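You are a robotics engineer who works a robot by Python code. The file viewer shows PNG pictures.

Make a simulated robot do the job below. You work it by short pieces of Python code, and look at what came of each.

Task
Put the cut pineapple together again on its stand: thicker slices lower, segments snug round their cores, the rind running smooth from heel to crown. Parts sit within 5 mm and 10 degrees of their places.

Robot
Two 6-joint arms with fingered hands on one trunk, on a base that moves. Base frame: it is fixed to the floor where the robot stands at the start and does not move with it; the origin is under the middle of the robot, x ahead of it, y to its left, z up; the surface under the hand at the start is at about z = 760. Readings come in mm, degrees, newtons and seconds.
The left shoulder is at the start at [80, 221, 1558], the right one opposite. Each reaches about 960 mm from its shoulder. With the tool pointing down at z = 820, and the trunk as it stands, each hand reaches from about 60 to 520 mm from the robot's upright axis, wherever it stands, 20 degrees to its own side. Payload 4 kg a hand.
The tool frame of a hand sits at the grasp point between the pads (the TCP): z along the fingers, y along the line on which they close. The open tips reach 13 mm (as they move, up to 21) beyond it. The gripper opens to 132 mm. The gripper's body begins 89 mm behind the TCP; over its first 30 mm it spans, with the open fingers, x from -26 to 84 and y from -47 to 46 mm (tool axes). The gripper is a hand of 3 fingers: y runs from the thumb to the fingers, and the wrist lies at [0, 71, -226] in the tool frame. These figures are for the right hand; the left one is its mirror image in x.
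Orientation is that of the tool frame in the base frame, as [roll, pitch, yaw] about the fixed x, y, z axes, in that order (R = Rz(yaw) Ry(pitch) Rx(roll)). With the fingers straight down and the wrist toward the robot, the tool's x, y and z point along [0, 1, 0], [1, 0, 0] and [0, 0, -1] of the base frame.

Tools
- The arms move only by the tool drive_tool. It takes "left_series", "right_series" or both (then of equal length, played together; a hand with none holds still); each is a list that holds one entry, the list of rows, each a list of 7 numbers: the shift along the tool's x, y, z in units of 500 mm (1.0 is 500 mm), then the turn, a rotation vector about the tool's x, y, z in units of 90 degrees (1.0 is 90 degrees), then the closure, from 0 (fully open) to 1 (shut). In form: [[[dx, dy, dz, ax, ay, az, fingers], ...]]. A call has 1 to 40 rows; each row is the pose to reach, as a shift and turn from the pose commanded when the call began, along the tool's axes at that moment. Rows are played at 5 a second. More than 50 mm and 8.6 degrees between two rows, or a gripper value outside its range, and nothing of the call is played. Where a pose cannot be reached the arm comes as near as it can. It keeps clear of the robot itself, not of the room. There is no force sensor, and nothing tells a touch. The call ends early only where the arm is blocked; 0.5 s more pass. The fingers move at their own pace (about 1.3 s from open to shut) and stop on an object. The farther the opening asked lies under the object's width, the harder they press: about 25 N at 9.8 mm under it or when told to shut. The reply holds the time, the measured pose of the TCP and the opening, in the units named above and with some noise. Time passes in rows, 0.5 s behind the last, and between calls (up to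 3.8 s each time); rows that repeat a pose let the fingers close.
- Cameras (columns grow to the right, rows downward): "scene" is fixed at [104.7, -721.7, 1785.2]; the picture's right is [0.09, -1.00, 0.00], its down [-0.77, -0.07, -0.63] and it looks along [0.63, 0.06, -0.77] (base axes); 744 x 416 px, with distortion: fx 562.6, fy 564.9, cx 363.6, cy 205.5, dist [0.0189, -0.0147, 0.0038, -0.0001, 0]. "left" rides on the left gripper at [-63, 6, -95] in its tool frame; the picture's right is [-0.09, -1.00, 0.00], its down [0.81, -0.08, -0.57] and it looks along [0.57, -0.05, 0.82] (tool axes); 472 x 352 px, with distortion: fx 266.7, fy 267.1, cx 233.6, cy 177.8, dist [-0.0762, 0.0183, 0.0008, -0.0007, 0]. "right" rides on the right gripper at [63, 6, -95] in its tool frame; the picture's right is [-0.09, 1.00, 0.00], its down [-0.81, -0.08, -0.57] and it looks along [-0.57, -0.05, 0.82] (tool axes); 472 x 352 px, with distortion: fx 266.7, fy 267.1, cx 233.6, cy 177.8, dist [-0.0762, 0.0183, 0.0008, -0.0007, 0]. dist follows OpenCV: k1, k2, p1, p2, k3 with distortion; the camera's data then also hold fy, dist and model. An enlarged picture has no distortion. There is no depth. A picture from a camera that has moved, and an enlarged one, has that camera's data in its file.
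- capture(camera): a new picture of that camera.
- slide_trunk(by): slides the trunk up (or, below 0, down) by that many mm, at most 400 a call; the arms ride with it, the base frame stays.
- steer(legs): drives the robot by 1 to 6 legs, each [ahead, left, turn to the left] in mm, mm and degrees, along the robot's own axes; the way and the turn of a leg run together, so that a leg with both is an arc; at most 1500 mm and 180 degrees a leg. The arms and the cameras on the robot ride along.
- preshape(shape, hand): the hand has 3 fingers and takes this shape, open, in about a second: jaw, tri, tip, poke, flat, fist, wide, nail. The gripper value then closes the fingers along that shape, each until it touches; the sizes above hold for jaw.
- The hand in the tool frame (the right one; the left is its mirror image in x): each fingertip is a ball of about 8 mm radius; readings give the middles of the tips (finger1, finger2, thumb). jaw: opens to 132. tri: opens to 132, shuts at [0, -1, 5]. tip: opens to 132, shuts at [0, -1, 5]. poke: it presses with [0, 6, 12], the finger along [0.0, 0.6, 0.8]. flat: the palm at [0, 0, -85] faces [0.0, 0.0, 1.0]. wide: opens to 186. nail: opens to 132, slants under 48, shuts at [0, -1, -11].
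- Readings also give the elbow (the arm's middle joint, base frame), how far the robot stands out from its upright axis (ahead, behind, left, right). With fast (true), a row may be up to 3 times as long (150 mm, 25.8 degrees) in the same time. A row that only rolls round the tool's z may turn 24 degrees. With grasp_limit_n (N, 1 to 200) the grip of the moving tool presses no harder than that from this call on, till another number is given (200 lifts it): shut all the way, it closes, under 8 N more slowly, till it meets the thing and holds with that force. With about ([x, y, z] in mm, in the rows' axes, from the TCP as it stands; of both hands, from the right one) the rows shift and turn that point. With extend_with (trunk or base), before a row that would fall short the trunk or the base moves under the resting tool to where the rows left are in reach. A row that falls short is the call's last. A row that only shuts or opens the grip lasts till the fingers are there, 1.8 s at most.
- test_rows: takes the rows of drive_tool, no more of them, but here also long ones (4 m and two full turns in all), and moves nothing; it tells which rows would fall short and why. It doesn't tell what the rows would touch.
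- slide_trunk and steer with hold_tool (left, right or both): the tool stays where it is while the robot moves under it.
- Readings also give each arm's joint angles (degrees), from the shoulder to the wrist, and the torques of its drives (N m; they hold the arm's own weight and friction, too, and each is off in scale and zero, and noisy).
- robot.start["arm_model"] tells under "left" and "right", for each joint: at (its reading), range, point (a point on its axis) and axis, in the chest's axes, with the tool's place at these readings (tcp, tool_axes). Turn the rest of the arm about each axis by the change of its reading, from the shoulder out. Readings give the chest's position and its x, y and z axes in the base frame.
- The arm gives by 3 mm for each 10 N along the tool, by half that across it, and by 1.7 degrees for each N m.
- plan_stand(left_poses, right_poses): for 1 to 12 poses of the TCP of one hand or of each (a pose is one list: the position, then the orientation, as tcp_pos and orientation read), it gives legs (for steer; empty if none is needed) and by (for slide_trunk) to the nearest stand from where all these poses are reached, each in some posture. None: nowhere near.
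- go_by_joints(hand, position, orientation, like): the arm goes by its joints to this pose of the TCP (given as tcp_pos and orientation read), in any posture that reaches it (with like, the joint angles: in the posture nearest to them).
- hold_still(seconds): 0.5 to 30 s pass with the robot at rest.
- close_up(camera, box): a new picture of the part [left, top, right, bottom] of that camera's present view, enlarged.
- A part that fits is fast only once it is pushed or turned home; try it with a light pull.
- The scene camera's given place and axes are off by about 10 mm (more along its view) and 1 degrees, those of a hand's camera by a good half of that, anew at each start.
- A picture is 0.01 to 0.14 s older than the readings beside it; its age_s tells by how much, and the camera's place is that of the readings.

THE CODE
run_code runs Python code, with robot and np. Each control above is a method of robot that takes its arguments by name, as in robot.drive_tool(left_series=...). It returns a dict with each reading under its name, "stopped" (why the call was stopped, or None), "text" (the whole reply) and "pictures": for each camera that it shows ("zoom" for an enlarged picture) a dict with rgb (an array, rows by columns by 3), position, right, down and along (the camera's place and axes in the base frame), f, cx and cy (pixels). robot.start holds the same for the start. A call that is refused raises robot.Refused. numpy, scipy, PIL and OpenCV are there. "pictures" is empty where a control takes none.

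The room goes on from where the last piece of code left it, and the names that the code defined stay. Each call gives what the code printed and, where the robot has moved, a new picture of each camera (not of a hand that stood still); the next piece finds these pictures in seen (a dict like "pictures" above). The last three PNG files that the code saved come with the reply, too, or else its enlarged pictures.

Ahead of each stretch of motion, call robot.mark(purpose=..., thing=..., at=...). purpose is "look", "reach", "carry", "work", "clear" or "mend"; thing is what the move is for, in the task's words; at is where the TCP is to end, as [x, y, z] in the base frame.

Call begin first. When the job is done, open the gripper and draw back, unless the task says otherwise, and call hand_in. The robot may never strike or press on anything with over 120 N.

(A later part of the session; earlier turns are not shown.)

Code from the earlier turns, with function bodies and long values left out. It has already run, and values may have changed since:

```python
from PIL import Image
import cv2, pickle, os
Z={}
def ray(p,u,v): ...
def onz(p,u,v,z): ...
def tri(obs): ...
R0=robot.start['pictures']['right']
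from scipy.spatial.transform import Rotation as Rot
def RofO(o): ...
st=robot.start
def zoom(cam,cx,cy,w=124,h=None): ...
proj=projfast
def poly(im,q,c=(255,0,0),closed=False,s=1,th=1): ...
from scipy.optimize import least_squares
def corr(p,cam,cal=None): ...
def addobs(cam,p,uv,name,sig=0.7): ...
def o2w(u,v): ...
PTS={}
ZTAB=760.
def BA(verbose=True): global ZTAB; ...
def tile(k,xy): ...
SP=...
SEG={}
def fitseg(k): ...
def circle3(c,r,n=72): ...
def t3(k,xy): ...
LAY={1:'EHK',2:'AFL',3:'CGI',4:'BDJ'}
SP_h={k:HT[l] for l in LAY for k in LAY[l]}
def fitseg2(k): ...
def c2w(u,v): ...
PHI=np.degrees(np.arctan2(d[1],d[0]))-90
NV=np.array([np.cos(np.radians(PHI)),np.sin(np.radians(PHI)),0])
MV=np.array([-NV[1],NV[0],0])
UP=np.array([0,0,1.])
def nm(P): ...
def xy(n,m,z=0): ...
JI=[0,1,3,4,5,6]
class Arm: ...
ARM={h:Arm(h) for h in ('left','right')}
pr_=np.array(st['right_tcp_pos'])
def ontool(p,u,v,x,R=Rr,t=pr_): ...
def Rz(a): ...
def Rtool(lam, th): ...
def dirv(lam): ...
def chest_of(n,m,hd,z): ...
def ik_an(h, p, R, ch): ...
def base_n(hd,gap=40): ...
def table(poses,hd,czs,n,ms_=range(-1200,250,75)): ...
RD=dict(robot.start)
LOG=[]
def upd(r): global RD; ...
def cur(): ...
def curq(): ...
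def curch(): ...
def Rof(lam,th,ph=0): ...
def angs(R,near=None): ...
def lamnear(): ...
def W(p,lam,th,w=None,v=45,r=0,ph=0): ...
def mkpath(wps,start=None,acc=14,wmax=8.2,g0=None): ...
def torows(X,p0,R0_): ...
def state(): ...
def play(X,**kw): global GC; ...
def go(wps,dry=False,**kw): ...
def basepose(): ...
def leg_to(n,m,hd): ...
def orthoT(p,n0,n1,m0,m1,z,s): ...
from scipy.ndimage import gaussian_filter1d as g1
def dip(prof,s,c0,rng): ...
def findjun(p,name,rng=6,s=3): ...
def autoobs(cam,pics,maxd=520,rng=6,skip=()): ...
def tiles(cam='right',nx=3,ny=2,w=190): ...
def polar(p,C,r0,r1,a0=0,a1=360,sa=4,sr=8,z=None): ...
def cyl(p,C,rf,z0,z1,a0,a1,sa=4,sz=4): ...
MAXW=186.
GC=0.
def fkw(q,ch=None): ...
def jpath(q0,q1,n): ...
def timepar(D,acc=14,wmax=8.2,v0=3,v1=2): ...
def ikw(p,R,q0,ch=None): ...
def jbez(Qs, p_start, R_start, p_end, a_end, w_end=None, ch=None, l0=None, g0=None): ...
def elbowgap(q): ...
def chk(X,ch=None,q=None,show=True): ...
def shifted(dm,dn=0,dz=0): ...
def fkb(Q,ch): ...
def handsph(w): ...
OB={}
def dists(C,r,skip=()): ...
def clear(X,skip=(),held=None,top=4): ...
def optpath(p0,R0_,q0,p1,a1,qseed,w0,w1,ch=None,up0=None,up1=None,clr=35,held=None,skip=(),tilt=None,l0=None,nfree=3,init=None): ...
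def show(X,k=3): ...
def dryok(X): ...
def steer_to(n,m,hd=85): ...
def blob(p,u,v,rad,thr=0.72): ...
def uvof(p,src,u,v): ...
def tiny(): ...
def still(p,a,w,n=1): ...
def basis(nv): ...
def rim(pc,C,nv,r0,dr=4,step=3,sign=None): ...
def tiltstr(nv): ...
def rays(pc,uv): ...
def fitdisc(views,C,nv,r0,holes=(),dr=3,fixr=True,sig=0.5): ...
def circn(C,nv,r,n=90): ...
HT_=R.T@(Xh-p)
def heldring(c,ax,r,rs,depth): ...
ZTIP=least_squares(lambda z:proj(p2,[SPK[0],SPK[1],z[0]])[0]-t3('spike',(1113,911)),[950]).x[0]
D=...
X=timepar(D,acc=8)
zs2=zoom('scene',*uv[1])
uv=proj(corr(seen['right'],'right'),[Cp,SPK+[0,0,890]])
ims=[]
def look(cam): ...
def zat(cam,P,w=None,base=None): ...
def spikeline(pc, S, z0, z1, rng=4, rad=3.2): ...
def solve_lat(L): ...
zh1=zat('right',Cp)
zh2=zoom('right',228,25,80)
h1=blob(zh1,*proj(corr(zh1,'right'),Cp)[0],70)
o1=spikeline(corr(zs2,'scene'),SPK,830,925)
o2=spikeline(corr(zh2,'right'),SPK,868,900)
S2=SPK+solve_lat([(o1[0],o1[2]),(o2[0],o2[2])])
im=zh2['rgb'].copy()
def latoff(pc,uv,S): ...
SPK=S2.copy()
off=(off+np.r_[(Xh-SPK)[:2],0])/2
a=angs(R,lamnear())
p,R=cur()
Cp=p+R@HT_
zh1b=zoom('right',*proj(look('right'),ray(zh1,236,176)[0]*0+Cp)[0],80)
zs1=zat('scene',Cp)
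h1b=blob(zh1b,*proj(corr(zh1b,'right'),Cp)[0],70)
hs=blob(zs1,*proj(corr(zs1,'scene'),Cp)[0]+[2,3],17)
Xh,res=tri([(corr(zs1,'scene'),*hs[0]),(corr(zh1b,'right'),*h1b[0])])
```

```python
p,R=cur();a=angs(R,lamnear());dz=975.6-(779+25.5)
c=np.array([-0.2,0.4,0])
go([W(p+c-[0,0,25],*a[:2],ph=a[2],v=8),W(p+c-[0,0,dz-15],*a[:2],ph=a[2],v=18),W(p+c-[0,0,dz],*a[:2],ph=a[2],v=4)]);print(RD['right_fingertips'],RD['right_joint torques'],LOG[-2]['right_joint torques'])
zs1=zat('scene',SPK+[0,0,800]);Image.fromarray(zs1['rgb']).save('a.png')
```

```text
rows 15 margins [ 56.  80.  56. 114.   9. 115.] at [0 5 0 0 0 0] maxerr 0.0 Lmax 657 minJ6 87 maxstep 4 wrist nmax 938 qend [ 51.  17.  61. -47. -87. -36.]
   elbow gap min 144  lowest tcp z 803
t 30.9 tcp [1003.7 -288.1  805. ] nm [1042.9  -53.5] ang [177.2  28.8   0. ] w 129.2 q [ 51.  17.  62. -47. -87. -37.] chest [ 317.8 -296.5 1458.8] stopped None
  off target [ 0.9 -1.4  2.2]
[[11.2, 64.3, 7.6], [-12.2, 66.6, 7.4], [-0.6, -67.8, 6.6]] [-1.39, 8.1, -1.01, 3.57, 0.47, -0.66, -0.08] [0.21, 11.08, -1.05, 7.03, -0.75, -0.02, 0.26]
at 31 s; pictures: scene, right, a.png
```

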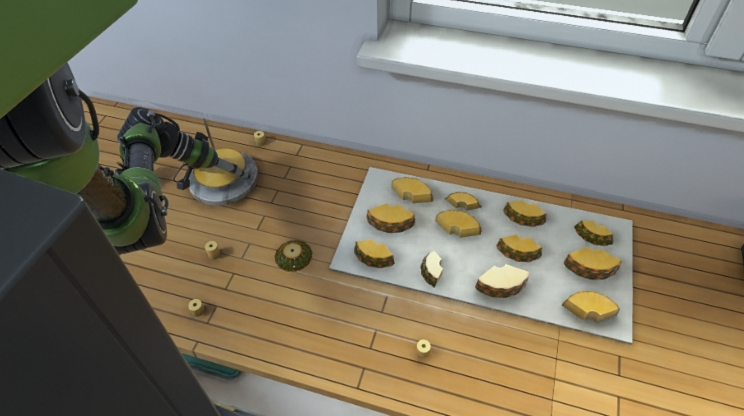

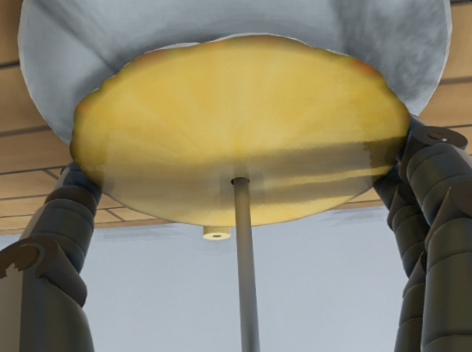

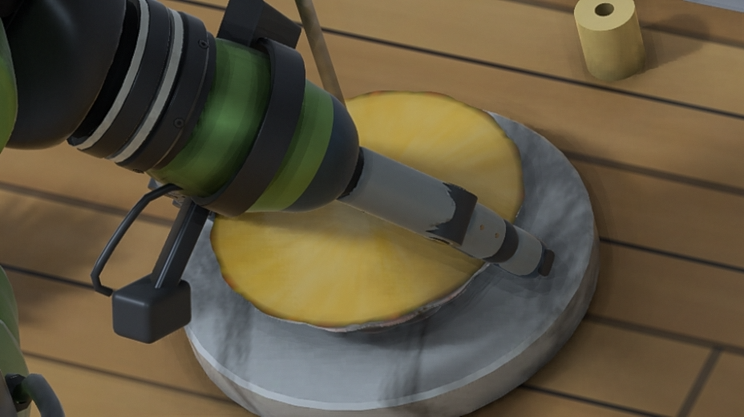

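```python
TIPZ=[(0,5),(26,10),(45,12),(65,13),(90,11.5),(118,7.2),(132,4.8),(149,0.6),(160,-4.4),(186,-12)]
def tipz(w): return np.interp(w,*np.array(sorted(TIPZ)).T)
_hs=handsph
def handsph(w):
    S=_hs(w);dz=tipz(w)-4.5
    for j in range(3): S[6*j:6*j+6,2]+=dz*np.array([1,.9,.8,.6,.4,.2])
    return S
def recore(k):
    top={'c1':(228.5,189),'c2':(683,198.5),'c3':(1142,203),'c4':(233.5,615)}[k];h={'c1':30,'c2':33.3,'c3':25.3,'c4':21.7}[k]
    return onz(corr(Z[k],'scene'),*t3(k,top),ZTAB+h)
def dense(wps,start,g0):
    # dense straight pieces with speeds, no blending
    S=[np.r_[start,g0,wps[0]['v']]];g=g0
    for w in wps:
        if w['w'] is not None: g=1-w['w']/MAXW
        S.append(np.r_[w['p'],w['a'],g,w['v']])
    D=[S[0]]
    for a,b in zip(S,S[1:]):
        Y=a+(b-a)*np.linspace(0,1,41)[1:,None];Y[:,7]=b[7];D.extend(Y)
    return np.array(D)
C2=recore('c2');print(C2)
OB['stack']=(*SPK[:2],66,806)
p,R=cur();a=np.array(angs(R,lamnear()))
pa=p-R[:,2]*28
pre=C2+[0,0,38]+dirv(178)*5
D1=dense([W(pa,*a[:2],ph=a[2],v=14)],np.r_[p,a],1-152/MAXW)
D2=optpath(pa,R,curq(),pre,[178,28,0],[40,-15,100,-30,-100,-40],152,52,up0=-R[:,2]*70,up1=np.array([0,0,30.]),clr=30)
X=np.vstack([still(p,a,140),still(p,a,152,2),timepar(np.vstack([D1,D2[1:]]),acc=10)]);chk(X);clear(X[3:]);show(X,2)
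robot.mark(purpose='clear',thing='heel of the pineapple',at=[float(x) for x in pa])
k=3+int(np.argmax(X[3:,2]))
print(dryok(X),k)
```

```text
[ 783.2 -317.2  794.7]
rows 15 margins [ 56.  48.  43. 116.   8. 127.] at [ 0 14 14  9  9  9] maxerr 0.1 Lmax 659 minJ6 87 maxstep 7 wrist nmax 938 qend [  40.  -18.  104.  -46. -101.  -36.]
   elbow gap min 3  lowest tcp z 805
   clear [('stack', (9, 0, 0)), ('spike', (14, 0, 21)), ('stand', (17, 0, 0)), ('c2', (24, 11, 0))]
   1043,-54,805 177/29/0 | 1043,-54,805 177/29/0 | 1033,-53,823 177/29/0 | 1017,-50,853 177/28/1 | 953,-69,846 177/28/1 | 899,-100,845 176/24/4 | 847,-123,838 178/27/1 | 830,-132,833 178/28/0
True 9
at 31 s; pictures: scene
```

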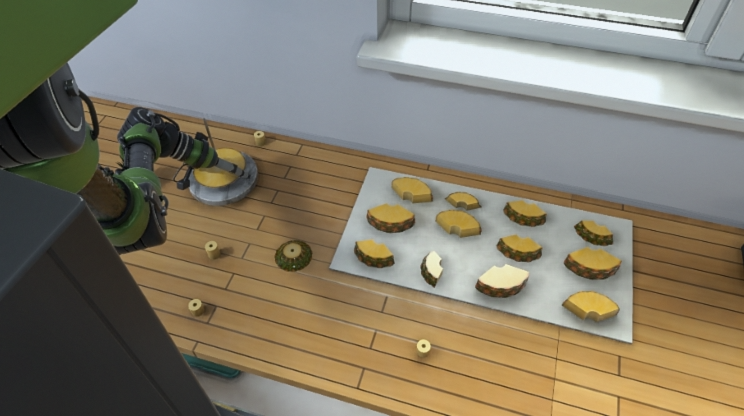

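```python
def mark(purpose,thing,at): robot.mark(purpose=purpose,thing=thing,at=[round(float(x),1) for x in at])
def curw(): return (1-GC)*MAXW
def transit(p1,a1,w1,up0=None,up1=(0,0,30.),clr=35,held=None,tilt=None,v=44,acc=12,skip=(),qseed=None,dry=False,init=None,nfree=3,**kw):
    p,R=cur();q=curq()
    if qseed is None:
        ch=curch();qseed,_=ik_an('right',np.array(p1,float),Rof(*a1),ch)
    D=optpath(p,R,q,np.array(p1,float),a1,qseed,curw(),w1,up0=None if up0 is None else np.array(up0,float),up1=None if up1 is None else np.array(up1,float),clr=clr,held=held,tilt=tilt,skip=skip,init=init,nfree=nfree)
    D[:,7]=v;X=timepar(D,acc=acc);Q,M,E=chk(X);clear(X,held=held,skip=skip);show(X,max(2,len(X)//7))
    if dry: return X
    assert E.max()<2 and dryok(X),'path not ok'
    play(X,**kw);return X
pa=p-R[:,2]*45
mark('clear','heel of the pineapple',pa)
play(np.vstack([still(p,a,140),still(p,a,152,2),timepar(dense([W(pa,*a[:2],ph=a[2],v=16)],np.r_[p,a],1-152/MAXW),acc=10)]))
mark('reach','tallest core',C2)
transit(pre,[178,28,0],52,up0=(dirv(178)*30+[0,0,10]),clr=28);print(RD['right_fingertips'])
p,R=cur();zc=zat('right',C2,100);zs1=zat('scene',SPK+[0,0,800])
im=zc['rgb'].copy();pc=corr(zc,'right');poly(im,proj(pc,circle3(C2,13.1)));poly(im,proj(pc,circle3(C2-[0,0,33.3],13.1)))
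Image.fromarray(np.hstack([im[:350],zs1['rgb'][30:380,136:608]])).save('a.png')
```

```text
t 34.7 tcp [ 982.3 -282.5  844.1] nm [1020.7  -52.9] ang [177.3  28.5   0. ] w 152.3 q [ 50.  12.  75. -47. -94. -42.] chest [ 318.1 -296.4 1458.7] stopped None
  off target [-0.6 -0.3 -0.3]
rows 9 margins [ 58.  48.  42. 117.   9. 129.] at [0 8 8 0 4 1] maxerr 0.0 Lmax 616 minJ6 96 maxstep 8 wrist nmax 917 qend [  40.  -18.  105.  -46. -101.  -36.]
   elbow gap min 3  lowest tcp z 833
   clear [('c2', (24, 8, 0)), ('stack', (30, 2, 0)), ('spike', (34, 0, 21)), ('table', (45, 8, 0))]
   1018,-52,850 177/28/1 | 974,-65,847 177/27/1 | 919,-88,843 176/24/4 | 852,-119,836 177/27/1 | 830,-132,833 178/28/0
t 36.9 tcp [ 778.4 -314.9  833.7] nm [ 829.5 -130.6] ang [178.1  27.9   0.2] w 51.5 q [  40.  -18.  105.  -46. -101.  -36.] chest [ 317.4 -297.1 1459. ] stopped None
  off target [-0.  1.  1.]
[[12.2, 34.5, 4.8], [-11.9, 34.2, 5.6], [0.1, -35.5, 4.6]]
at 37 s; pictures: scene, right, a.png
```

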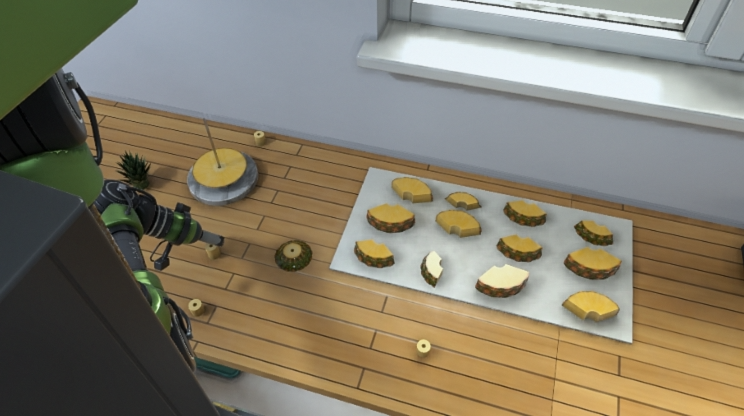

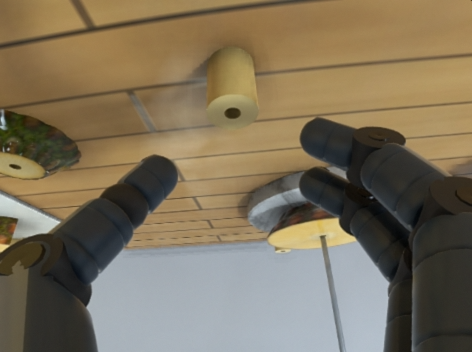

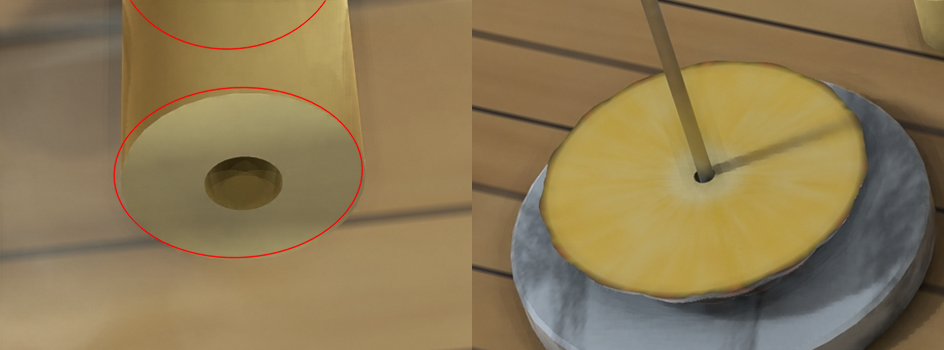

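```python
TIPZ=[(0,5),(52,5),(90,6.5),(118,7.2),(132,4.8),(149,0.6),(160,-4.4),(186,-12)]
b=blob(zc,243,183,55);addobs('right',zc,b[0],'c2',0.4);addobs('scene',Z['c2'],t3('c2',(683,198.5)),'c2',0.5);print(autoobs('right',tiles()));BA();C2=PTS['c2'].copy();print(b,C2)
def core_grasp(Ctop,lam,th,depth): return Ctop-[0,0,depth]-Rof(lam,th)[:,2]*5
tgt=core_grasp(C2,178,28,11)
X=mkpath([W(tgt,178,28,w=44,v=12)]);chk(X);clear(X,skip=('c2',));play(X)
zc=zat('right',C2,110);b=blob(zc,*proj(corr(zc,'right'),C2)[0],70);p,R=cur();P=onz(corr(zc,'right'),*b[0],C2[2]);print('axis at tip level, tool',R.T@(P-[0,0,11]-p),R.T@(C2-[0,0,11]-p))
Image.fromarray(zc['rgb']).save('a.png')
```

```text
{'Tj1_10': [1046.1, -195.8], 'Tj1_11': [1086.7, -196.2]}
scene [0.58, 0.25, -3.36, -0.1, -0.29, 2.09] sd [4.82, 2.89, 3.07, 0.14, 0.23, 0.13]
right [-1.82, 0.19, 5.74, 0.7, -0.07, -0.29] sd [0.71, 0.51, 0.68, 0.09, 0.15, 0.1]
left [1.32, 3.05, 15.46, -0.1, -0.0, -0.07] sd [1.65, 1.16, 0.83, 0.59, 0.57, 0.32]
ztab 761.3 +- 1.0 rms 0.40 worst [('scene', 'tip', 8, np.float64(1.8)), ('right', 'Tj2_3', 88, np.float64(1.2)), ('scene', 'tip', 6, np.float64(1.1)), ('scene', 'tip', 10, np.float64(1.0)), ('right', 'tip', 1, np.float64(1.0))]
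((242.9578742980957, 182.77885818481445), array([53.4, 77.8])) [ 783.9 -317.   794.5]
rows 5 margins [ 67.  49.  44. 119.  15. 137.] at [4 0 0 0 0 0] maxerr 0.0 Lmax 541 minJ6 95 maxstep 2 wrist nmax 730 qend [ 40. -16.  95. -45. -95. -31.]
   elbow gap min 5  lowest tcp z 788
   clear [('table', (6, 4, 0)), ('c3', (54, 4, 23)), ('cap', (99, 3, 12)), ('stand', (112, 4, 6))]
t 38.4 tcp [ 781.4 -316.5  787.6] nm [ 832.7 -131.5] ang [178.2  27.9   0.2] w 44.3 q [ 41. -16.  96. -45. -95. -31.] chest [ 317.4 -297.1 1459. ] stopped None
  off target [-0.2 -0.1 -0.3]
axis at tip level, tool [-1.6  0.1  5.5] [-0.3  0.1  4.8]
at 38 s; pictures: scene, right, a.png
```

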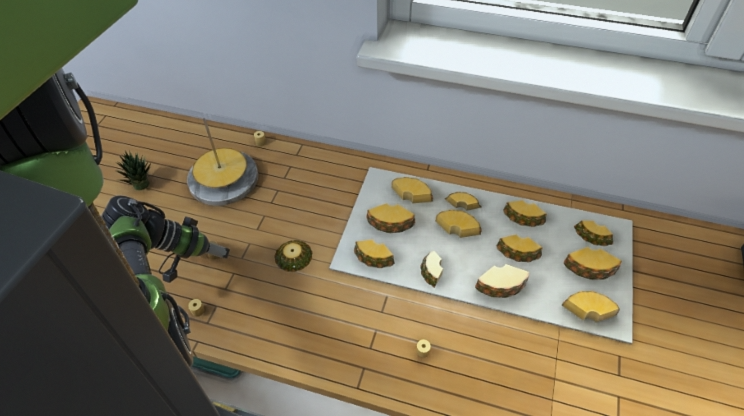

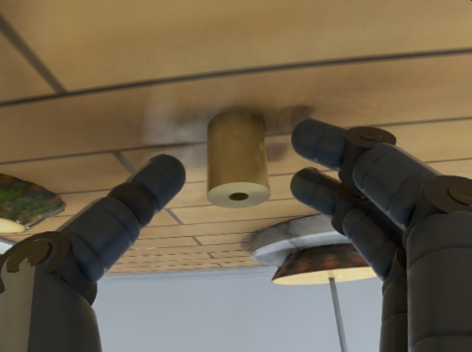

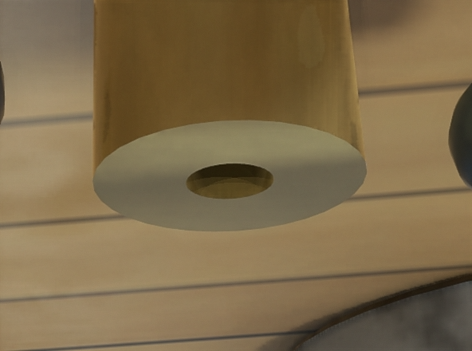

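```python
def close(w,N,n=3):
    p,R=cur();a=np.array(angs(R,lamnear()));w0=curw()
    r=play(np.vstack([still(p,a,w,n)]),grasp_limit_n=N);print(RD['right_fingertips']);return r
def cylfit(pc,top,ax,h,r=13.1):
    # silhouette edges of a cylinder -> lateral offset at top and bottom (mm), apparent width
    out=[]
    for d0,d1 in ((4,10),(h-14,h-8)):
        c=top-ax*(d0+d1)/2;v=c-pc['position'];t=np.cross(v,ax);t/=np.linalg.norm(t);us=np.arange(-19,19.01,0.05);ds=np.linspace(d0,d1,12)
        P=top-ds[:,None,None]*ax+us[None,:,None]*t;q=proj(pc,P.reshape(-1,3)).reshape(len(ds),len(us),2).astype(np.float32)
        im=cv2.remap(pc['rgb'].astype(np.float32),q[...,0],q[...,1],cv2.INTER_CUBIC);g=np.median(np.linalg.norm(g1(im,3,axis=1,order=1),axis=2),0)
        l=us[np.argmax(g*(us<-9.5)*(us>-16.5))];rr=us[np.argmax(g*(us>9.5)*(us<16.5))];out.append(((l+rr)/2,rr-l))
    return np.array(out)
def drawcyl(im,pc,top,ax,h,r=13.1,s=1):
    poly(im,proj(pc,circn(top,ax,r)),s=s);poly(im,proj(pc,circn(top-ax*h,ax,r)),s=s);poly(im,proj(pc,circn(top,ax,4)),s=s)
z0=zat('right',C2-[0,0,15],160)
close(15,6)
z1=zat('right',C2-[0,0,15],160);ims=[]
for z in (z0,z1):
    im=z['rgb'].copy();drawcyl(im,corr(z,'right'),C2,UP,33.3);ims.append(im)
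Image.fromarray(np.hstack(ims)).save('a.png')
```

```text
t 39.8 tcp [ 781.1 -316.2  787.7] nm [ 832.4 -131.3] ang [178.1  27.9   0.2] w 18.0 q [ 40. -16.  96. -45. -95. -31.] chest [ 317.2 -297.2 1459. ] stopped None
  off target [-0.3  0.3  0.1]
[[12.2, 15.4, 5.4], [-11.4, 19.6, 5.1], [-0.1, -18.1, 3.3]]
at 40 s; pictures: scene, right, a.png
```

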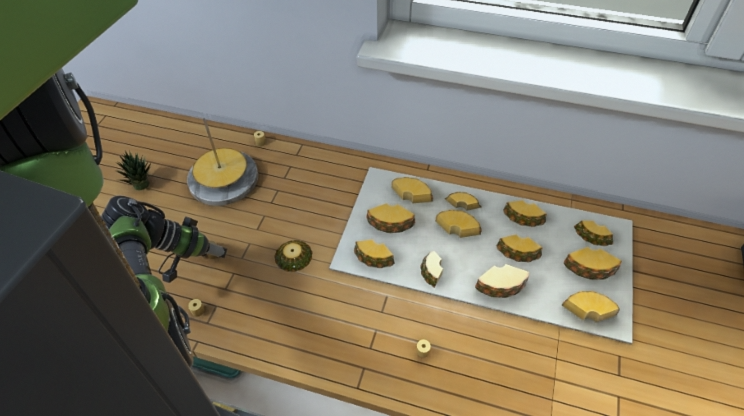

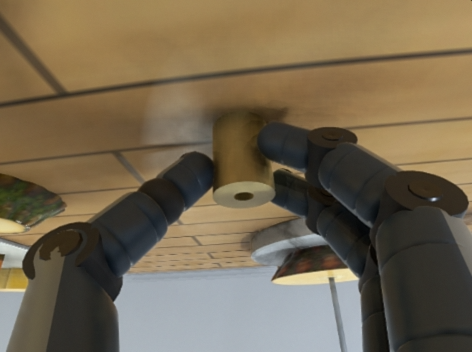

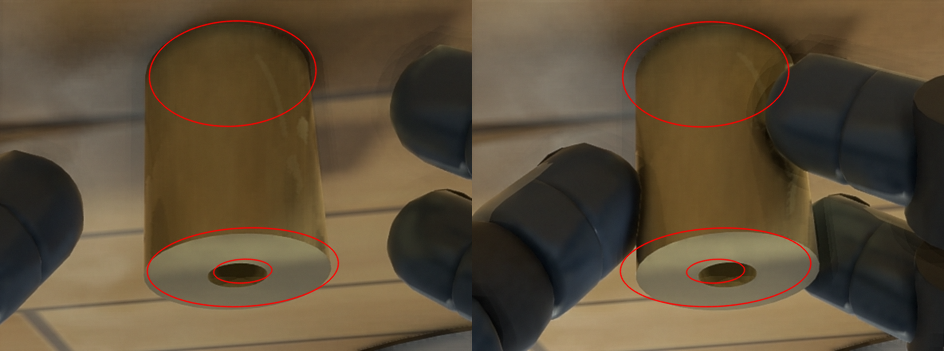

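```python
pc=corr(z1,'right');b=blob(z1,256,274,45);p,R=cur();o,t=latoff(pc,b[0],C2);top=C2+o*t+dirv(178)*-0.7
CT=R.T@(top-p);AX=R.T@UP;ag=angs(R,lamnear());print(CT,AX)
def heldcore(CT,AX,h): return np.array([np.r_[CT-AX*d,14] for d in (12,h-12)])
OB.pop('c2',None)
a1=[172,ag[1],ag[2]];p1=SPK+[0,0,ZTIP+33.3+12]-Rof(*a1)@CT
mark('carry','tallest core',SPK+[0,0,832])
transit(p1,a1,curw(),up0=(0,0,70),up1=(0,0,40),clr=40,held=heldcore(CT,AX,33.3),tilt=6,v=38,acc=10)
def corecheck(h):
    p,R=cur();top=p+R@CT;ax=R@AX
    zs=zat('scene',SPK+[0,0,ZTIP+15]);zr=zat('right',top-[0,0,32],210);ims=[];L=[];LS=[]
    for z,c in ((zs,'scene'),(zr,'right')):
        pc=corr(z,c);o=spikeline(pc,SPK,ZTIP-45,ZTIP-10);LS.append((o[0],o[2]));f=cylfit(pc,top,ax,h);print(c,'spike',np.array(o[:2]),'core top/bottom',f.ravel())
        s=3 if c=='scene' else 1.5;im=cv2.resize(z['rgb'],None,fx=s,fy=s,interpolation=cv2.INTER_CUBIC);drawcyl(im,pc,top,ax,h,s=s);poly(im,proj(pc,[SPK+[0,0,779],SPK+[0,0,ZTIP]]),(0,0,255),s=s)
        ims.append(im[360:880,870:1370] if c=='scene' else im[:520])
    print('spike at',SPK+solve_lat(LS),'model core bottom - spike',(top-ax*h-SPK)[:2]);Image.fromarray(np.hstack(ims)).save('a.png');return zs,zr
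zs,zr=corecheck(33.3)
```

```text
[-6.4  2.3 -4.3] [-0.5 -0.  -0.9]
rows 13 margins [ 51.  50.  43. 112.   2. 109.] at [ 8  1  7 11 12  8] maxerr 0.0 Lmax 555 minJ6 95 maxstep 6 wrist nmax 947 qend [  51.   19.   92.  -51. -113.  -57.]
   elbow gap min 13  lowest tcp z 795
   clear [('table', (4, 0, 30)), ('spike', (7, 12, 30)), ('c3', (61, 0, 23)), ('stack', (77, 4, 30))]
   834,-131,795 178/28/0 | 862,-131,826 179/28/-1 | 915,-116,870 178/28/1 | 961,-106,924 178/28/0 | 1018,-110,968 180/31/-0 | 1044,-71,999 175/29/-0 | 1042,-53,998 172/28/0
t 42.9 tcp [1002.3 -287.9  999.4] nm [1041.4  -53.7] ang [171.7  27.6  -0.2] w 19.0 q [  52.   18.   93.  -51. -113.  -58.] chest [ 318.3 -296.  1458.1] stopped None
  off target [-0.6 -0.8  1. ]
scene spike [0.2 6. ] core top/bottom [ 0.5 25.1  1.5 25.4]
right spike [0.1 6. ] core top/bottom [-0.9 24.3  1.5 22.1]
spike at [1007.2 -286.4    0. ] model core bottom - spike [-0.6 -0.6]
at 43 s; pictures: scene, right, a.png
```

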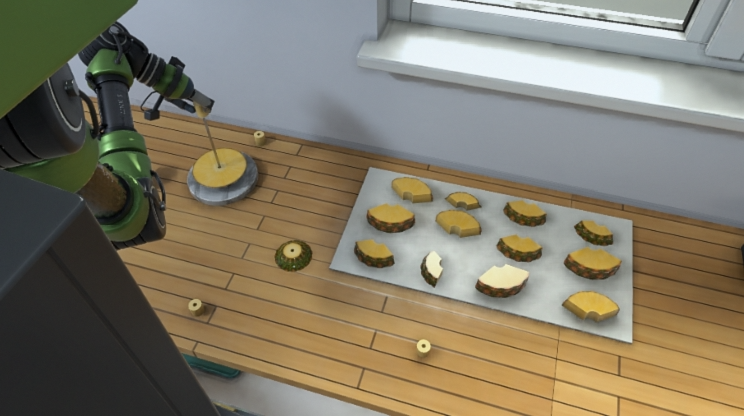

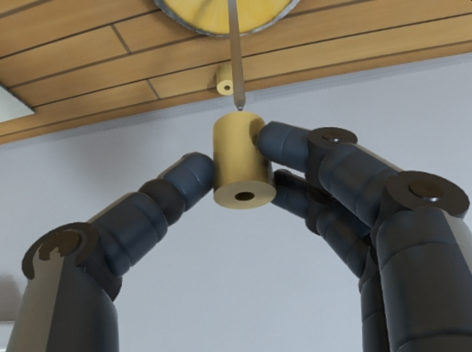

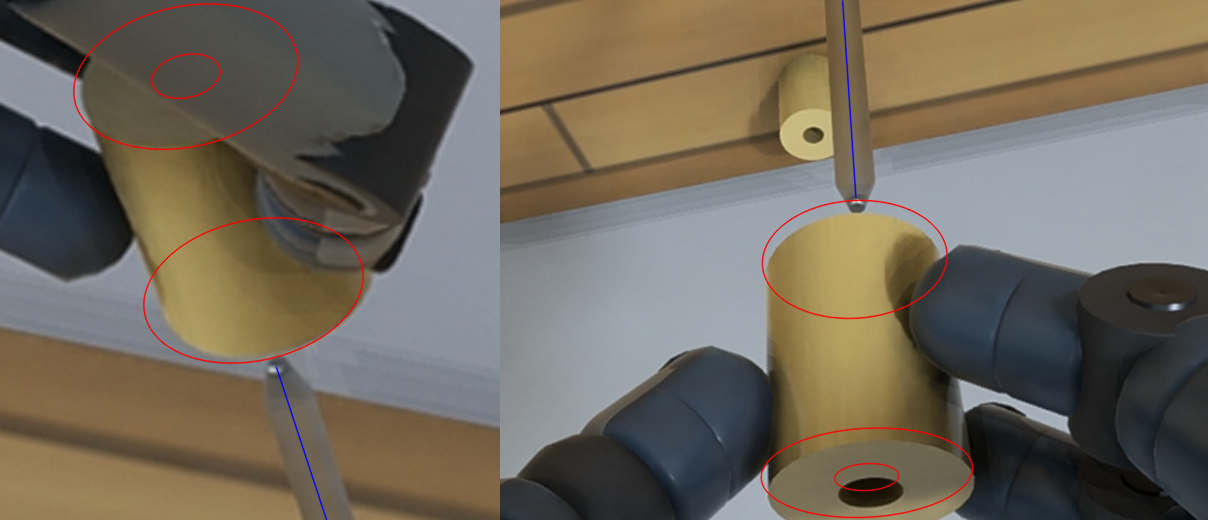

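```python
p,R=cur();a=angs(R,lamnear());c=np.array([-1.4,0.9,0]);CT=CT+R.T@np.array([2.0,-0.3,1.0])
go([W(p+c-[0,0,7],*a[:2],ph=a[2],v=5,r=3),W(p+c-[0,0,28],*a[:2],ph=a[2],v=4)]);print(RD['right_fingertips'])
zs,zr=corecheck(33.3)
```

```text
rows 7 margins [ 56.  83.  55. 113.   2. 115.] at [0 6 0 0 0 0] maxerr 0.0 Lmax 565 minJ6 111 maxstep 1 wrist nmax 947 qend [  51.   17.   89.  -50. -111.  -54.]
   elbow gap min 157  lowest tcp z 971
t 44.6 tcp [1001.6 -288.   970.3] nm [1040.8  -53.9] ang [171.7  27.6  -0.2] w 18.4 q [  51.   17.   90.  -50. -110.  -54.] chest [ 318.3 -295.9 1458.1] stopped None
  off target [ 0.7 -1.  -1.1]
[[12.2, 15.4, 5.4], [-11.8, 18.5, 4.5], [-0.1, -18.6, 4.2]]
scene spike [0.2 6.6] core top/bottom [-0.6 27.3 -2.1 23.4]
right spike [0.  6.1] core top/bottom [ 0.4 25.9  1.6 22.5]
spike at [1007.4 -286.3    0. ] model core bottom - spike [ 0.7 -1. ]
at 45 s; pictures: scene, right, a.png
```

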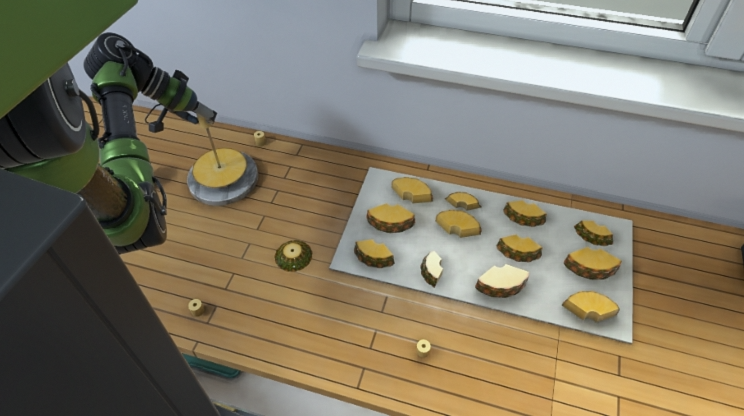

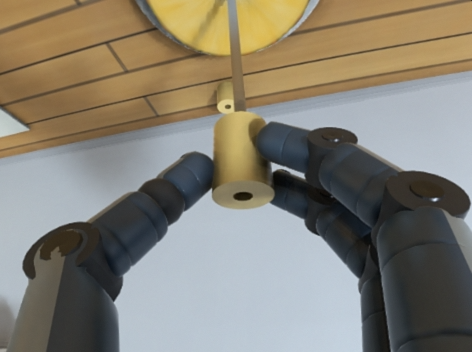

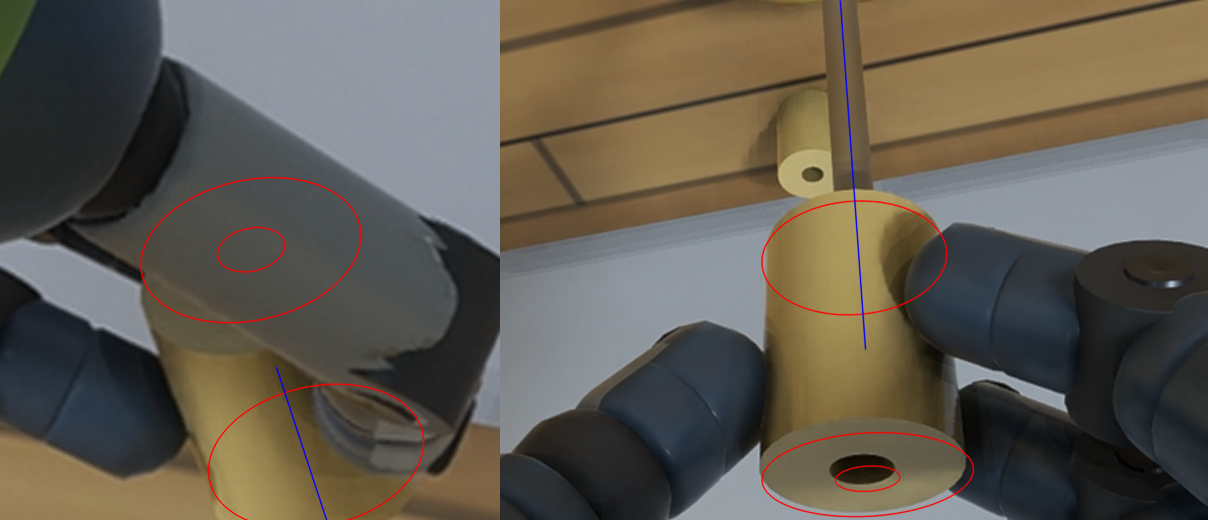

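```python
def campose_nom(p):
    M=np.stack([p['right'],p['down'],p['along']],1);U,_,Vt=np.linalg.svd(M);return np.array(p['position']),U@Vt
o,M=campose_nom(R0);Rr=RofO(st['right_orientation']);CAMT=Rr.T@(o-pr_);CAMR=Rr.T@M;print(CAMT,np.round(CAMR.T,3).tolist())
def tcp_of(pic):
    o,M=campose_nom(pic);R=M@CAMR.T;return o-R@CAMT,R
pp,RR=tcp_of(zr);print('from picture',pp,np.array(angs(RR,170)),'reply',cur()[0],np.array(angs(cur()[1],170)))
p,R=cur();a=angs(R,lamnear());dz=(p[2]+pp[2])/2-25.8-806
go([W(p-[0,0,dz-12],*a[:2],ph=a[2],v=18),W(p-[0,0,dz],*a[:2],ph=a[2],v=4)]);print(RD['right_fingertips'])
zr=zat('right',SPK+[0,0,815],200);print(tcp_of(zr)[0]);im=zr['rgb'].copy();drawcyl(im,corr(zr,'right'),SPK+[0,0,839.3],UP,33.3);Image.fromarray(im).save('a.png')
```

```text
[ 63.2   5.9 -93.9] [[-0.092, 0.996, -0.001], [-0.813, -0.076, -0.577], [-0.574, -0.052, 0.817]]
from picture [1001.6 -287.   969.8] [171.5  27.6  -0.3] reply [1001.6 -288.   970.3] [171.7  27.6  -0.2]
rows 11 margins [ 56.  82.  59. 115.   6. 119.] at [10  3  0  0  0  0] maxerr 0.0 Lmax 647 minJ6 94 maxstep 4 wrist nmax 947 qend [ 51.  18.  65. -46. -94. -36.]
   elbow gap min 153  lowest tcp z 832
t 47.1 tcp [1001.5 -289.1  833.2] nm [1040.9  -55. ] ang [171.6  27.8  -0.4] w 17.4 q [ 51.  17.  66. -46. -94. -37.] chest [ 318.2 -295.9 1458.1] stopped None
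  off target [-0.1 -1.1  1.2]
[[12.2, 15.4, 5.4], [-12.3, 18.9, 4.3], [-0.1, -17.0, 4.2]]
[1000.  -286.9  832.6]
at 47 s; pictures: scene, right, a.png
```

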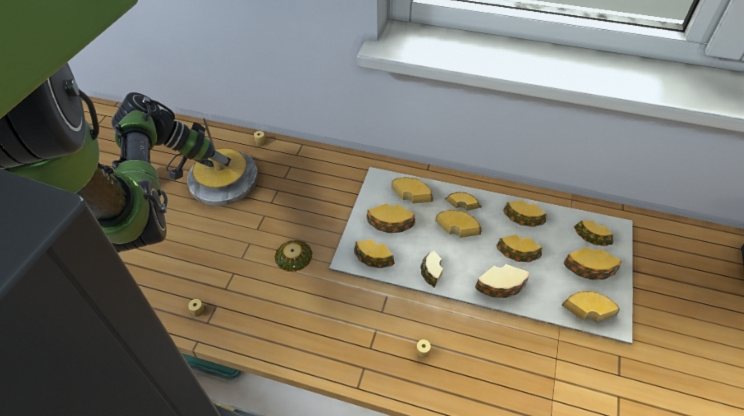

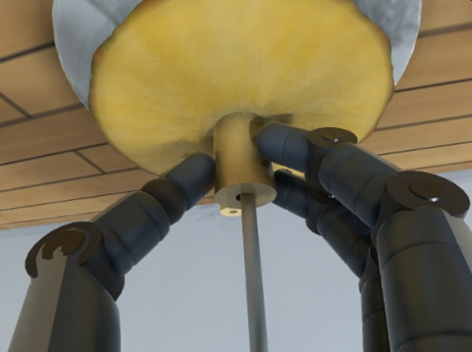

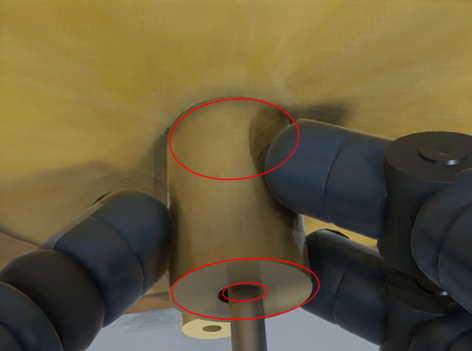

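```python
CAMT=np.array([63,6,-95.]);PAIRS=[]
_cur=cur;_POSE={}
def cur():
    k=RD['clock']
    if k not in _POSE:
        pic=look('right');_POSE[k]=tcp_of(pic);p,R=_cur();o,M=campose_nom(pic);PAIRS.append(np.r_[R.T@(o-p),np.degrees(Rot.from_matrix(R.T@M@CAMR.T).as_rotvec())])
    return _POSE[k][0].copy(),_POSE[k][1].copy()
PROF={1:(65,65.2,63.3),2:(62.8,61,57),3:(57.3,56,52.4),4:(52,47.5,40.6)} # radius at bottom, middle, top
HT={1:33,2:29.5,3:25.7,4:22}
def Rat(l,h): return np.polyval(np.polyfit([0,HT[l]/2,HT[l]],PROF[l],2),h)
def layer(k): return [l for l in LAY if k in LAY[l]][0]
def chord(l,O,beta,th,hc,dl=1.5,flip=False):
    # O: apex on the base plane. Returns TCP, angles, contact width
    b=dirv(beta);t=dirv(beta+90);s=-1 if flip else 1
    dh=12*np.sin(np.radians(th))*s
    def ball(side,h,r):
        R_=Rat(l,h);return O+h*UP+b*(R_*0.51+dl)+side*t*(R_*0.86+np.sqrt(r*r-dl*dl))
    T=ball(s,hc,9);F=ball(-s,hc+dh,8);d=F-T;L=np.linalg.norm(d[:2]);az=np.degrees(np.arctan2(d@MV,d@NV))
    gam=np.degrees(np.arcsin(12*np.cos(np.radians(th))/L));lam=az+90+s*gam;tgt=beta+(180 if flip else 0);lam=tgt+(lam-tgt+180)%360-180
    w=L*np.cos(np.radians(gam))-17;R=Rof(lam,th)
    return T-R@np.array([0,-(w/2+9),tipz(w)]),np.array([lam,th,0]),w
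ZTRAY=ZTAB+3.5
def reseg():
    for k in SEG:
        SP_h[k]=HT[layer(k)];x,_=fitseg2(k);SEG[k][:3]=x[:3];SEG[k][3]=SP_h[k]
reseg()
def segO(k): return np.r_[SEG[k][:2],ZTRAY]
def segb(k): return (SEG[k][2]-PHI+90)%360-90
ZL={1:806};[ZL.__setitem__(l+1,ZL[l]+HT[l]) for l in (1,2,3,4)]
def feas(p,a,hd,cz,n,ms,extra=((0,0,0),(0,0,40))):
    off=nm(Rz(hd+PHI)@[80,-221,0]);ch=chest_of(n,ms-off[1],hd,cz);worst='#'
    for e in extra:
        q,L=ik_an('right',p+e,Rof(*a),ch)
        if q is None or L>709: return '.'
        mg=ARM['right'].margin(q)
        if mg.min()<2.5: worst=str(JI[mg.argmin()]+1)
        elif elbowgap(q)<0: worst='e'
    return worst
def table2(poses,czs,ms_=range(-1000,251,50),hd=85,n=316):
    print('ms from',ms_,'cz',czs)
    for k,(p,a) in poses.items(): print('  %-8s'%k,' | '.join(''.join(feas(p,a,hd,cz,n,ms) for ms in ms_) for cz in czs))
poses={}
for l,th,hc in ((1,10,18),(3,12,13)):
    for be in (13,25,37,133,145,157,253,265,277): poses['L%d_%d'%(l,be)]=chord(l,SPK+[0,0,ZL[l]],be,th,hc)[:2]
for k in 'EHKICG': poses[k]=chord(layer(k),segO(k),segb(k),10,16)[:2]
table2(poses,(1400,1430,1459))
```

```text
ms from range(-1000, 251, 50) cz (1400, 1430, 1459)
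  L1_13    ................####6..... | .......................... | ..........................
  L1_25    .................#666..... | .......................... | ..........................
  L1_37    ..................666..... | .......................... | ..........................
  L1_133   ..............666666666##1 | ...............6666666###1 | ...............666666####1
  L1_145   ..............66666666###1 | ..............6666666####1 | ...............6666######1
  L1_157   .............6666666#####1 | .............66666#######1 | ..............666########1
  L1_253   .........##########7771111 | ..........#########7711111 | ..........#########7711111
  L1_265   .........########777#11111 | .........########777#11111 | ..........#######77##11111
  L1_277   .........#####7777###11111 | ..........####777####11111 | ..........####777####1111.
  L3_13    ..............###666664... | ...............###6666.... | ................###66.....
  L3_25    ...............#6666666... | ................#66666.... | ..................66......
  L3_37    ................66666666.. | .................666666... | ...................66.....
  L3_133   .............66666666666#1 | ..............6666666666#1 | ..............666666666##1
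  L3_145   .............6666666666##1 | .............666666666###1 | ..............6666666####1
  L3_157   ............666666666####1 | ............66666666#####1 | .............666666#####11
  L3_253   ........###########7771111 | .........##########7771111 | .........##########7711111
  L3_265   ........#########777#11111 | .........########777#11111 | .........########777#11111
  L3_277   ........######7777###11111 | .........#####7777###11111 | .........#####7777###11111
  E        ....###########11111...... | ....###########11111...... | .....##########1111.......
  H        ######111111.............. | ######11111............... | ######1111................
  K        ########11111111.......... | ########11111111.......... | ########1111111...........
  I        ...66666#######1111111.... | ...#66#########1111111.... | ....###########111111.....
  C        .#########11.............. | ..########................ | ....#####.................
  G        #########111111........... | #########11111............ | #########1111.............
at 47 s; pictures: none, as the robot has not moved
```

```python
def segobs(k,O,beta,l):
    R_=PROF[l][0]
    for i,(a,r,rr) in enumerate(((0,.55,.45),(33,.66,.34),(-33,.66,.34),(50,.83,.2),(-50,.83,.2))): OB['%s%d'%(k,i)]=(*(O+dirv(beta+a)*r*R_)[:2],rr*R_,O[2]+HT[l])
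def segkeys(k): return tuple('%s%d'%(k,i) for i in range(5))
def segdrop(k):
    for n in segkeys(k): OB.pop(n,None)
for k in SEG: OB.pop(k,None);segobs(k,segO(k),segb(k),layer(k))
OB['core']=(*SPK[:2],13.5,ZL[2])
def release(thing,w,vec,v=16,n=2):
    p,R=cur();a=np.array(angs(R,lamnear()));mark('clear',thing,p+vec)
    X=np.vstack([still(p,a,w,n),timepar(dense([W(p+vec,*a[:2],ph=a[2],v=v)],np.r_[p,a],1-w/MAXW),acc=10)]);Q,M,E=chk(X);clear(X[n:]);assert E.max()<2;play(X)
def shoulder_m(): c,R=curch();return nm(c+R@ARM['right'].pt[1])[1]
def axis_m(ms): return ms-nm(Rz(85+PHI)@[80,-221,0])[1]
p,R=cur();release('tallest core',46,-R[:,2]*30+dirv(172)*25)
gp,ga,gw=chord(1,segO('E'),segb('E'),9,18);print(gp,ga,gw,shoulder_m())
mark('reach','segment of the thickest slice',gp)
dm=axis_m(-325)-nm(basepose()[0])[1]
transit(gp+[0,0,42+48]-xy(0,dm),ga,gw+20,up0=dirv(200)*40+[0,0,20],up1=None,clr=35)
steer_to(318,axis_m(-325));upd(robot.slide_trunk(by=-48));state();print(cur()[0]-gp)
```

```text
rows 7 margins [ 56.  78.  63. 118.  13. 133.] at [0 6 0 6 6 6] maxerr 0.1 Lmax 646 minJ6 95 maxstep 3 wrist nmax 946 qend [  48.   12.   77.  -46. -102.  -39.]
   elbow gap min 142  lowest tcp z 832
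   clear [('core', (6, 0, 6)), ('stack', (10, 0, 0)), ('spike', (15, 0, 6)), ('stand', (35, 0, 0))]
t 49.8 tcp [ 963.9 -273.4  857.6] nm [1000.7  -48.2] ang [171.7  27.5  -0.1] w 45.6 q [  48.   12.   78.  -46. -101.  -39.] chest [ 317.9 -296.  1458.1] stopped None
  off target [-0.2 -0.3 -0.5]
[ 880.7 -703.5  789.8] [194.1   9.    0. ] 111.06761031104702 -241.02307382598448
rows 12 margins [  9.  68.  53. 118.  13.  61.] at [11  5  5  0  0 11] maxerr 0.1 Lmax 600 minJ6 73 maxstep 9 wrist nmax 966 qend [  98.    8.   90.  -33.  -73. -111.]
   elbow gap min 51  lowest tcp z 861
   clear [('core', (31, 0, 6)), ('spike', (33, 0, 6)), ('stack', (36, 0, 0)), ('stand', (61, 0, 0))]
   994,-52,861 172/27/-0 | 981,-98,867 177/23/0 | 993,-180,869 182/18/1 | 1007,-263,871 186/15/1 | 1014,-345,876 191/11/0 | 1016,-393,879 194/9/0
t 52.7 tcp [ 901.2 -622.1  878.4] nm [1018.6 -402. ] ang [194.    9.4  -0.1] w 131.7 q [  99.    8.   90.  -32.  -72. -112.] chest [ 317.6 -298.2 1458.9] stopped None
  off target [ 1.1 -2.2 -1.4]
base [ 318.9 -385.4] 85.0 t 54.6 None []
t 55.8 tcp [ 886.1 -704.2  832.3] nm [1022.4 -485.4] ang [194.1   9.2   0.1] w 131.7 q [  99.    8.   90.  -32.  -73. -112.] chest [ 320.9 -382.4 1410.5] stopped None
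[ 5.4 -0.6 42.5]
at 56 s; pictures: scene, right, left
```

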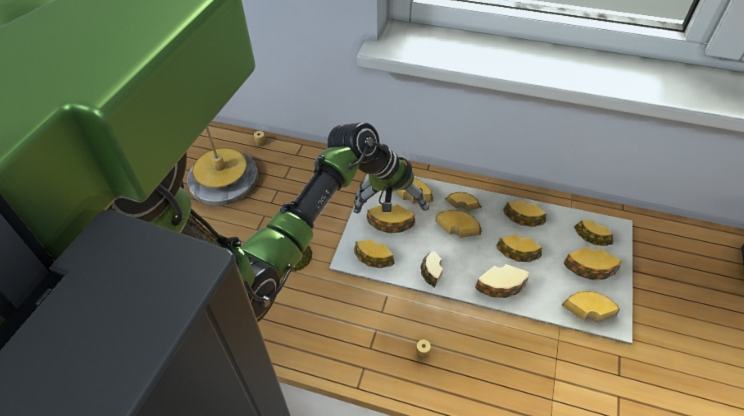

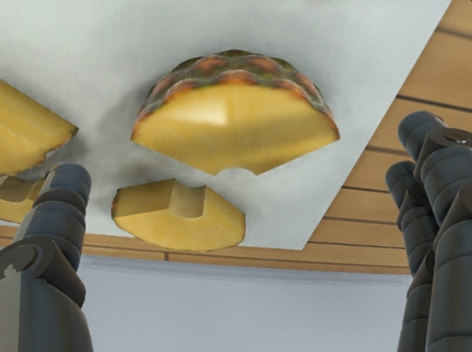

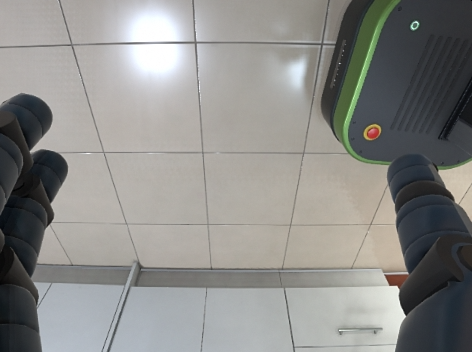

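```python
KERF=0.3;RIN=13.5
def segmodel(l,rind=True):
    # points and outward normals on the top face, in the segment frame (b,t), with weights
    Rt=PROF[l][2];P=[]
    for s in (1,-1):
        d=np.array([.5,s*.866]);n=np.array([-.866,s*.5])
        for r in np.linspace(17,Rt-4,14): P.append([*(d*r-n*KERF),*n,1])
    for a in np.radians(np.linspace(-45,45,9)): P.append([RIN*np.cos(a),RIN*np.sin(a),-np.cos(a),-np.sin(a),1])
    if rind:
        for a in np.radians(np.linspace(-56,56,29)): P.append([(Rt-RINDOFF)*np.cos(a),(Rt-RINDOFF)*np.sin(a),np.cos(a),np.sin(a),0.3])
    return np.array(P)
RINDOFF=1.8
def segframe(x):
    # x: apex of the top face (3), beta, pitch (about t; + = rind side down), roll (about b), squash
    return Rz(x[3]+PHI)@Rot.from_euler('yx',x[4:6],degrees=True).as_matrix()
def segpts(x,bt,h=0): 
    bt=np.atleast_2d(bt);return x[:3]+np.c_[bt[:,0],bt[:,1]*(1-x[6]/100),np.zeros(len(bt))+h]@segframe(x).T
def fitsegm(views,l,x0,sd,rngs=(5,3,1.5),rind=True):
    M=segmodel(l,rind);x=np.array(x0,float);x0=x.copy();sd=np.array(sd,float)
    imgs=[cv2.GaussianBlur(pc['rgb'],(0,0),0.7).astype(np.float32) for pc in views]
    for rng in rngs:
        us=np.arange(-rng-1,rng+1.01,0.05);data=[]
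        for pc,img in zip(views,imgs):
            P=segpts(x,(M[:,None,:2]+us[None,:,None]*M[:,None,2:4]).reshape(-1,2));q=proj(pc,P).reshape(len(M),len(us),2).astype(np.float32)
            ok=(q.min((1,2))>1)&(q[...,0].max(1)<img.shape[1]-2)&(q[...,1].max(1)<img.shape[0]-2)
            v=cv2.remap(img,q[...,0],q[...,1],cv2.INTER_LINEAR);gs=np.where(M[:,4:]==1,np.linalg.norm(g1(v,5,axis=1,order=1),axis=2),np.maximum(-g1(v[...,1],10,axis=1,order=1),0))
            gs=gs*np.exp(-0.5*(us/(rng*1.3))**2);i=20+np.argmax(gs[:,20:-20],1);k=np.arange(len(M));ok&=gs[k,i]>0.12
            data.append((pc['position'],rays(pc,q[k,i][ok].astype(float)),M[ok]))
        def res(x):
            F=segframe(x);o=[]
            for O,D,m in data:
                P=O+D*(((x[:3]-O)@F[:,2])/(D@F[:,2]))[:,None];bt=((P-x[:3])@F)[:,:2]/[1,1-x[6]/100];o.append(np.sum((bt-m[:,:2])*m[:,2:4],1)*m[:,4])
            return np.concatenate(o)
        def f(dx):
            e=res(x0+dx*sd)/max(0.25,rng/6);return np.r_[np.sign(e)*np.sqrt(np.log1p(e*e)),dx]
        x=x0+least_squares(f,(x-x0)/sd+1e-3).x*sd
    e=res(x);return x,(round(float(np.median(np.abs(e))),2),int((np.abs(e)<0.4).sum()),len(e))
def drawseg(im,pc,x,l,s=1,c=(255,0,0),bottom=False):
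    for h,Rt in ((0,PROF[l][2]),)+(((-HT[l],PROF[l][0]),) if bottom else ()):
        a=np.radians(np.linspace(-60,60,25));ai=np.radians(np.linspace(58.7,-58.7,12))
        bt=np.vstack([np.c_[Rt*np.cos(a*.995),Rt*np.sin(a*.995)],np.c_[RIN*np.cos(ai),RIN*np.sin(ai)]]);poly(im,proj(pc,segpts(x,bt,h)),c,True,s)
def segx(k): return np.r_[segO(k)+[0,0,HT[layer(k)]],segb(k),0,0,0]
def up2(pc,s=2): return cv2.resize(pc['rgb'],None,fx=s,fy=s,interpolation=cv2.INTER_CUBIC)
x0=segx('E');zr=zat('right',segpts(x0,[32,0])[0],250);pc=corr(zr,'right')
x,q=fitsegm([pc],1,x0,[5,5,.01,5,.01,.01,.01]);print(x0,x,q)
x2,q=fitsegm([pc],1,x,[5,5,5,5,.01,.01,.01]);print('free z',x2,q)
x3,q=fitsegm([pc,corr(Z['E'],'scene')],1,x,[5,5,5,5,.01,.01,.01]);print('both',x3,q)
x4,q=fitsegm([pc],1,x,[5,5,.01,5,5,5,5]);print('free tilt',x4,q)
im=up2(pc);drawseg(im,pc,x,1,2,bottom=True);Image.fromarray(im[40:640]).save('a.png')
```

```text
[ 922.3 -705.9  797.8  188.8    0.     0.     0. ] [ 926.7 -707.3  797.9  189.     0.    -0.    -0. ] (0.28, 59, 66)
free z [ 924.4 -707.3  800.3  189.     0.     0.     0. ] (0.11, 59, 66)
both [ 922.9 -707.9  801.3  188.6    0.     0.    -0. ] (0.39, 68, 132)
free tilt [ 927.9 -707.4  797.9  188.7    6.2    0.4   -4.2] (0.04, 66, 66)
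at 56 s; pictures: a.png
```

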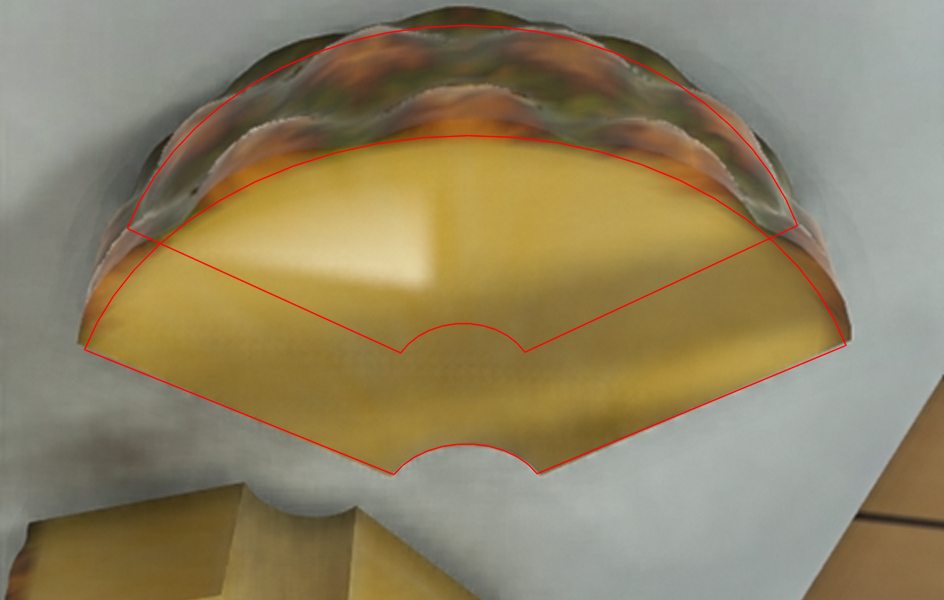

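```python
def f2(u,v): return ((u+.5)/2-.5,(v+40+.5)/2-.5)
for nme,k,key,uv in [('Ei1','E',('it',1),(393,475)),('Ei-1','E',('it',-1),(541,474)),('Eo1','E',('ot',1),(79,344)),('Eo-1','E',('ot',-1),(851,339)),('Aib1','A',('ib',1),(356,507)),('Aib-1','A',('ib',-1),(244,484))]:
    addobs('right',zr,f2(*uv),nme,0.5);addobs('scene',Z[k],tile(k,SP[k][key]),nme,0.6)
print(autoobs('right',tiles()));BA()
for k in ('Ei1','Ei-1','Eo1','Eo-1','Aib1','Aib-1','spike_foot','c2','heel2'): print(k,PTS[k])
print('chord',np.linalg.norm(PTS['Eo1']-PTS['Eo-1']),'notch',np.linalg.norm(PTS['Ei1']-PTS['Ei-1']));print(np.array(PAIRS).round(2).mean(0),len(PAIRS));tiny()
```

```text
{'Tj2_14': [1211.6, -529.6]}
scene [-0.88, -0.73, -6.72, -0.05, -0.17, 1.88] sd [4.42, 2.74, 1.67, 0.13, 0.2, 0.07]
right [-2.0, 0.08, 6.37, 0.66, 0.12, -0.38] sd [0.69, 0.51, 0.6, 0.09, 0.11, 0.09]
left [1.32, 3.05, 15.46, -0.1, -0.0, -0.07] sd [1.65, 1.16, 0.83, 0.59, 0.57, 0.32]
ztab 760.6 +- 0.8 rms 0.40 worst [('right', 'Tj2_3', 88, np.float64(1.5)), ('scene', 'tip', 8, np.float64(1.3)), ('scene', 'tip', 6, np.float64(1.2)), ('scene', 'tip', 10, np.float64(1.2)), ('right', 'tip', 1, np.float64(1.2))]
Ei1 [ 921.1 -718.5  795.4]
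Ei-1 [ 918.7 -694.4  800. ]
Eo1 [ 888.8 -758.4  799.8]
Eo-1 [ 894.7 -651.7  801.7]
Aib1 [ 960.8 -732.2  762.7]
Aib-1 [ 949.7 -753.9  765.2]
spike_foot [1007.7 -286.7  780.7]
c2 [ 785.1 -317.2  793.6]
heel2 [ 614.7 -526.8  786.5]
chord 106.9436790849559 notch 24.640738375152246
[ 64.    6.  -94.9   0.1   0.2  -0. ] 4
at 56 s; pictures: none.png
```

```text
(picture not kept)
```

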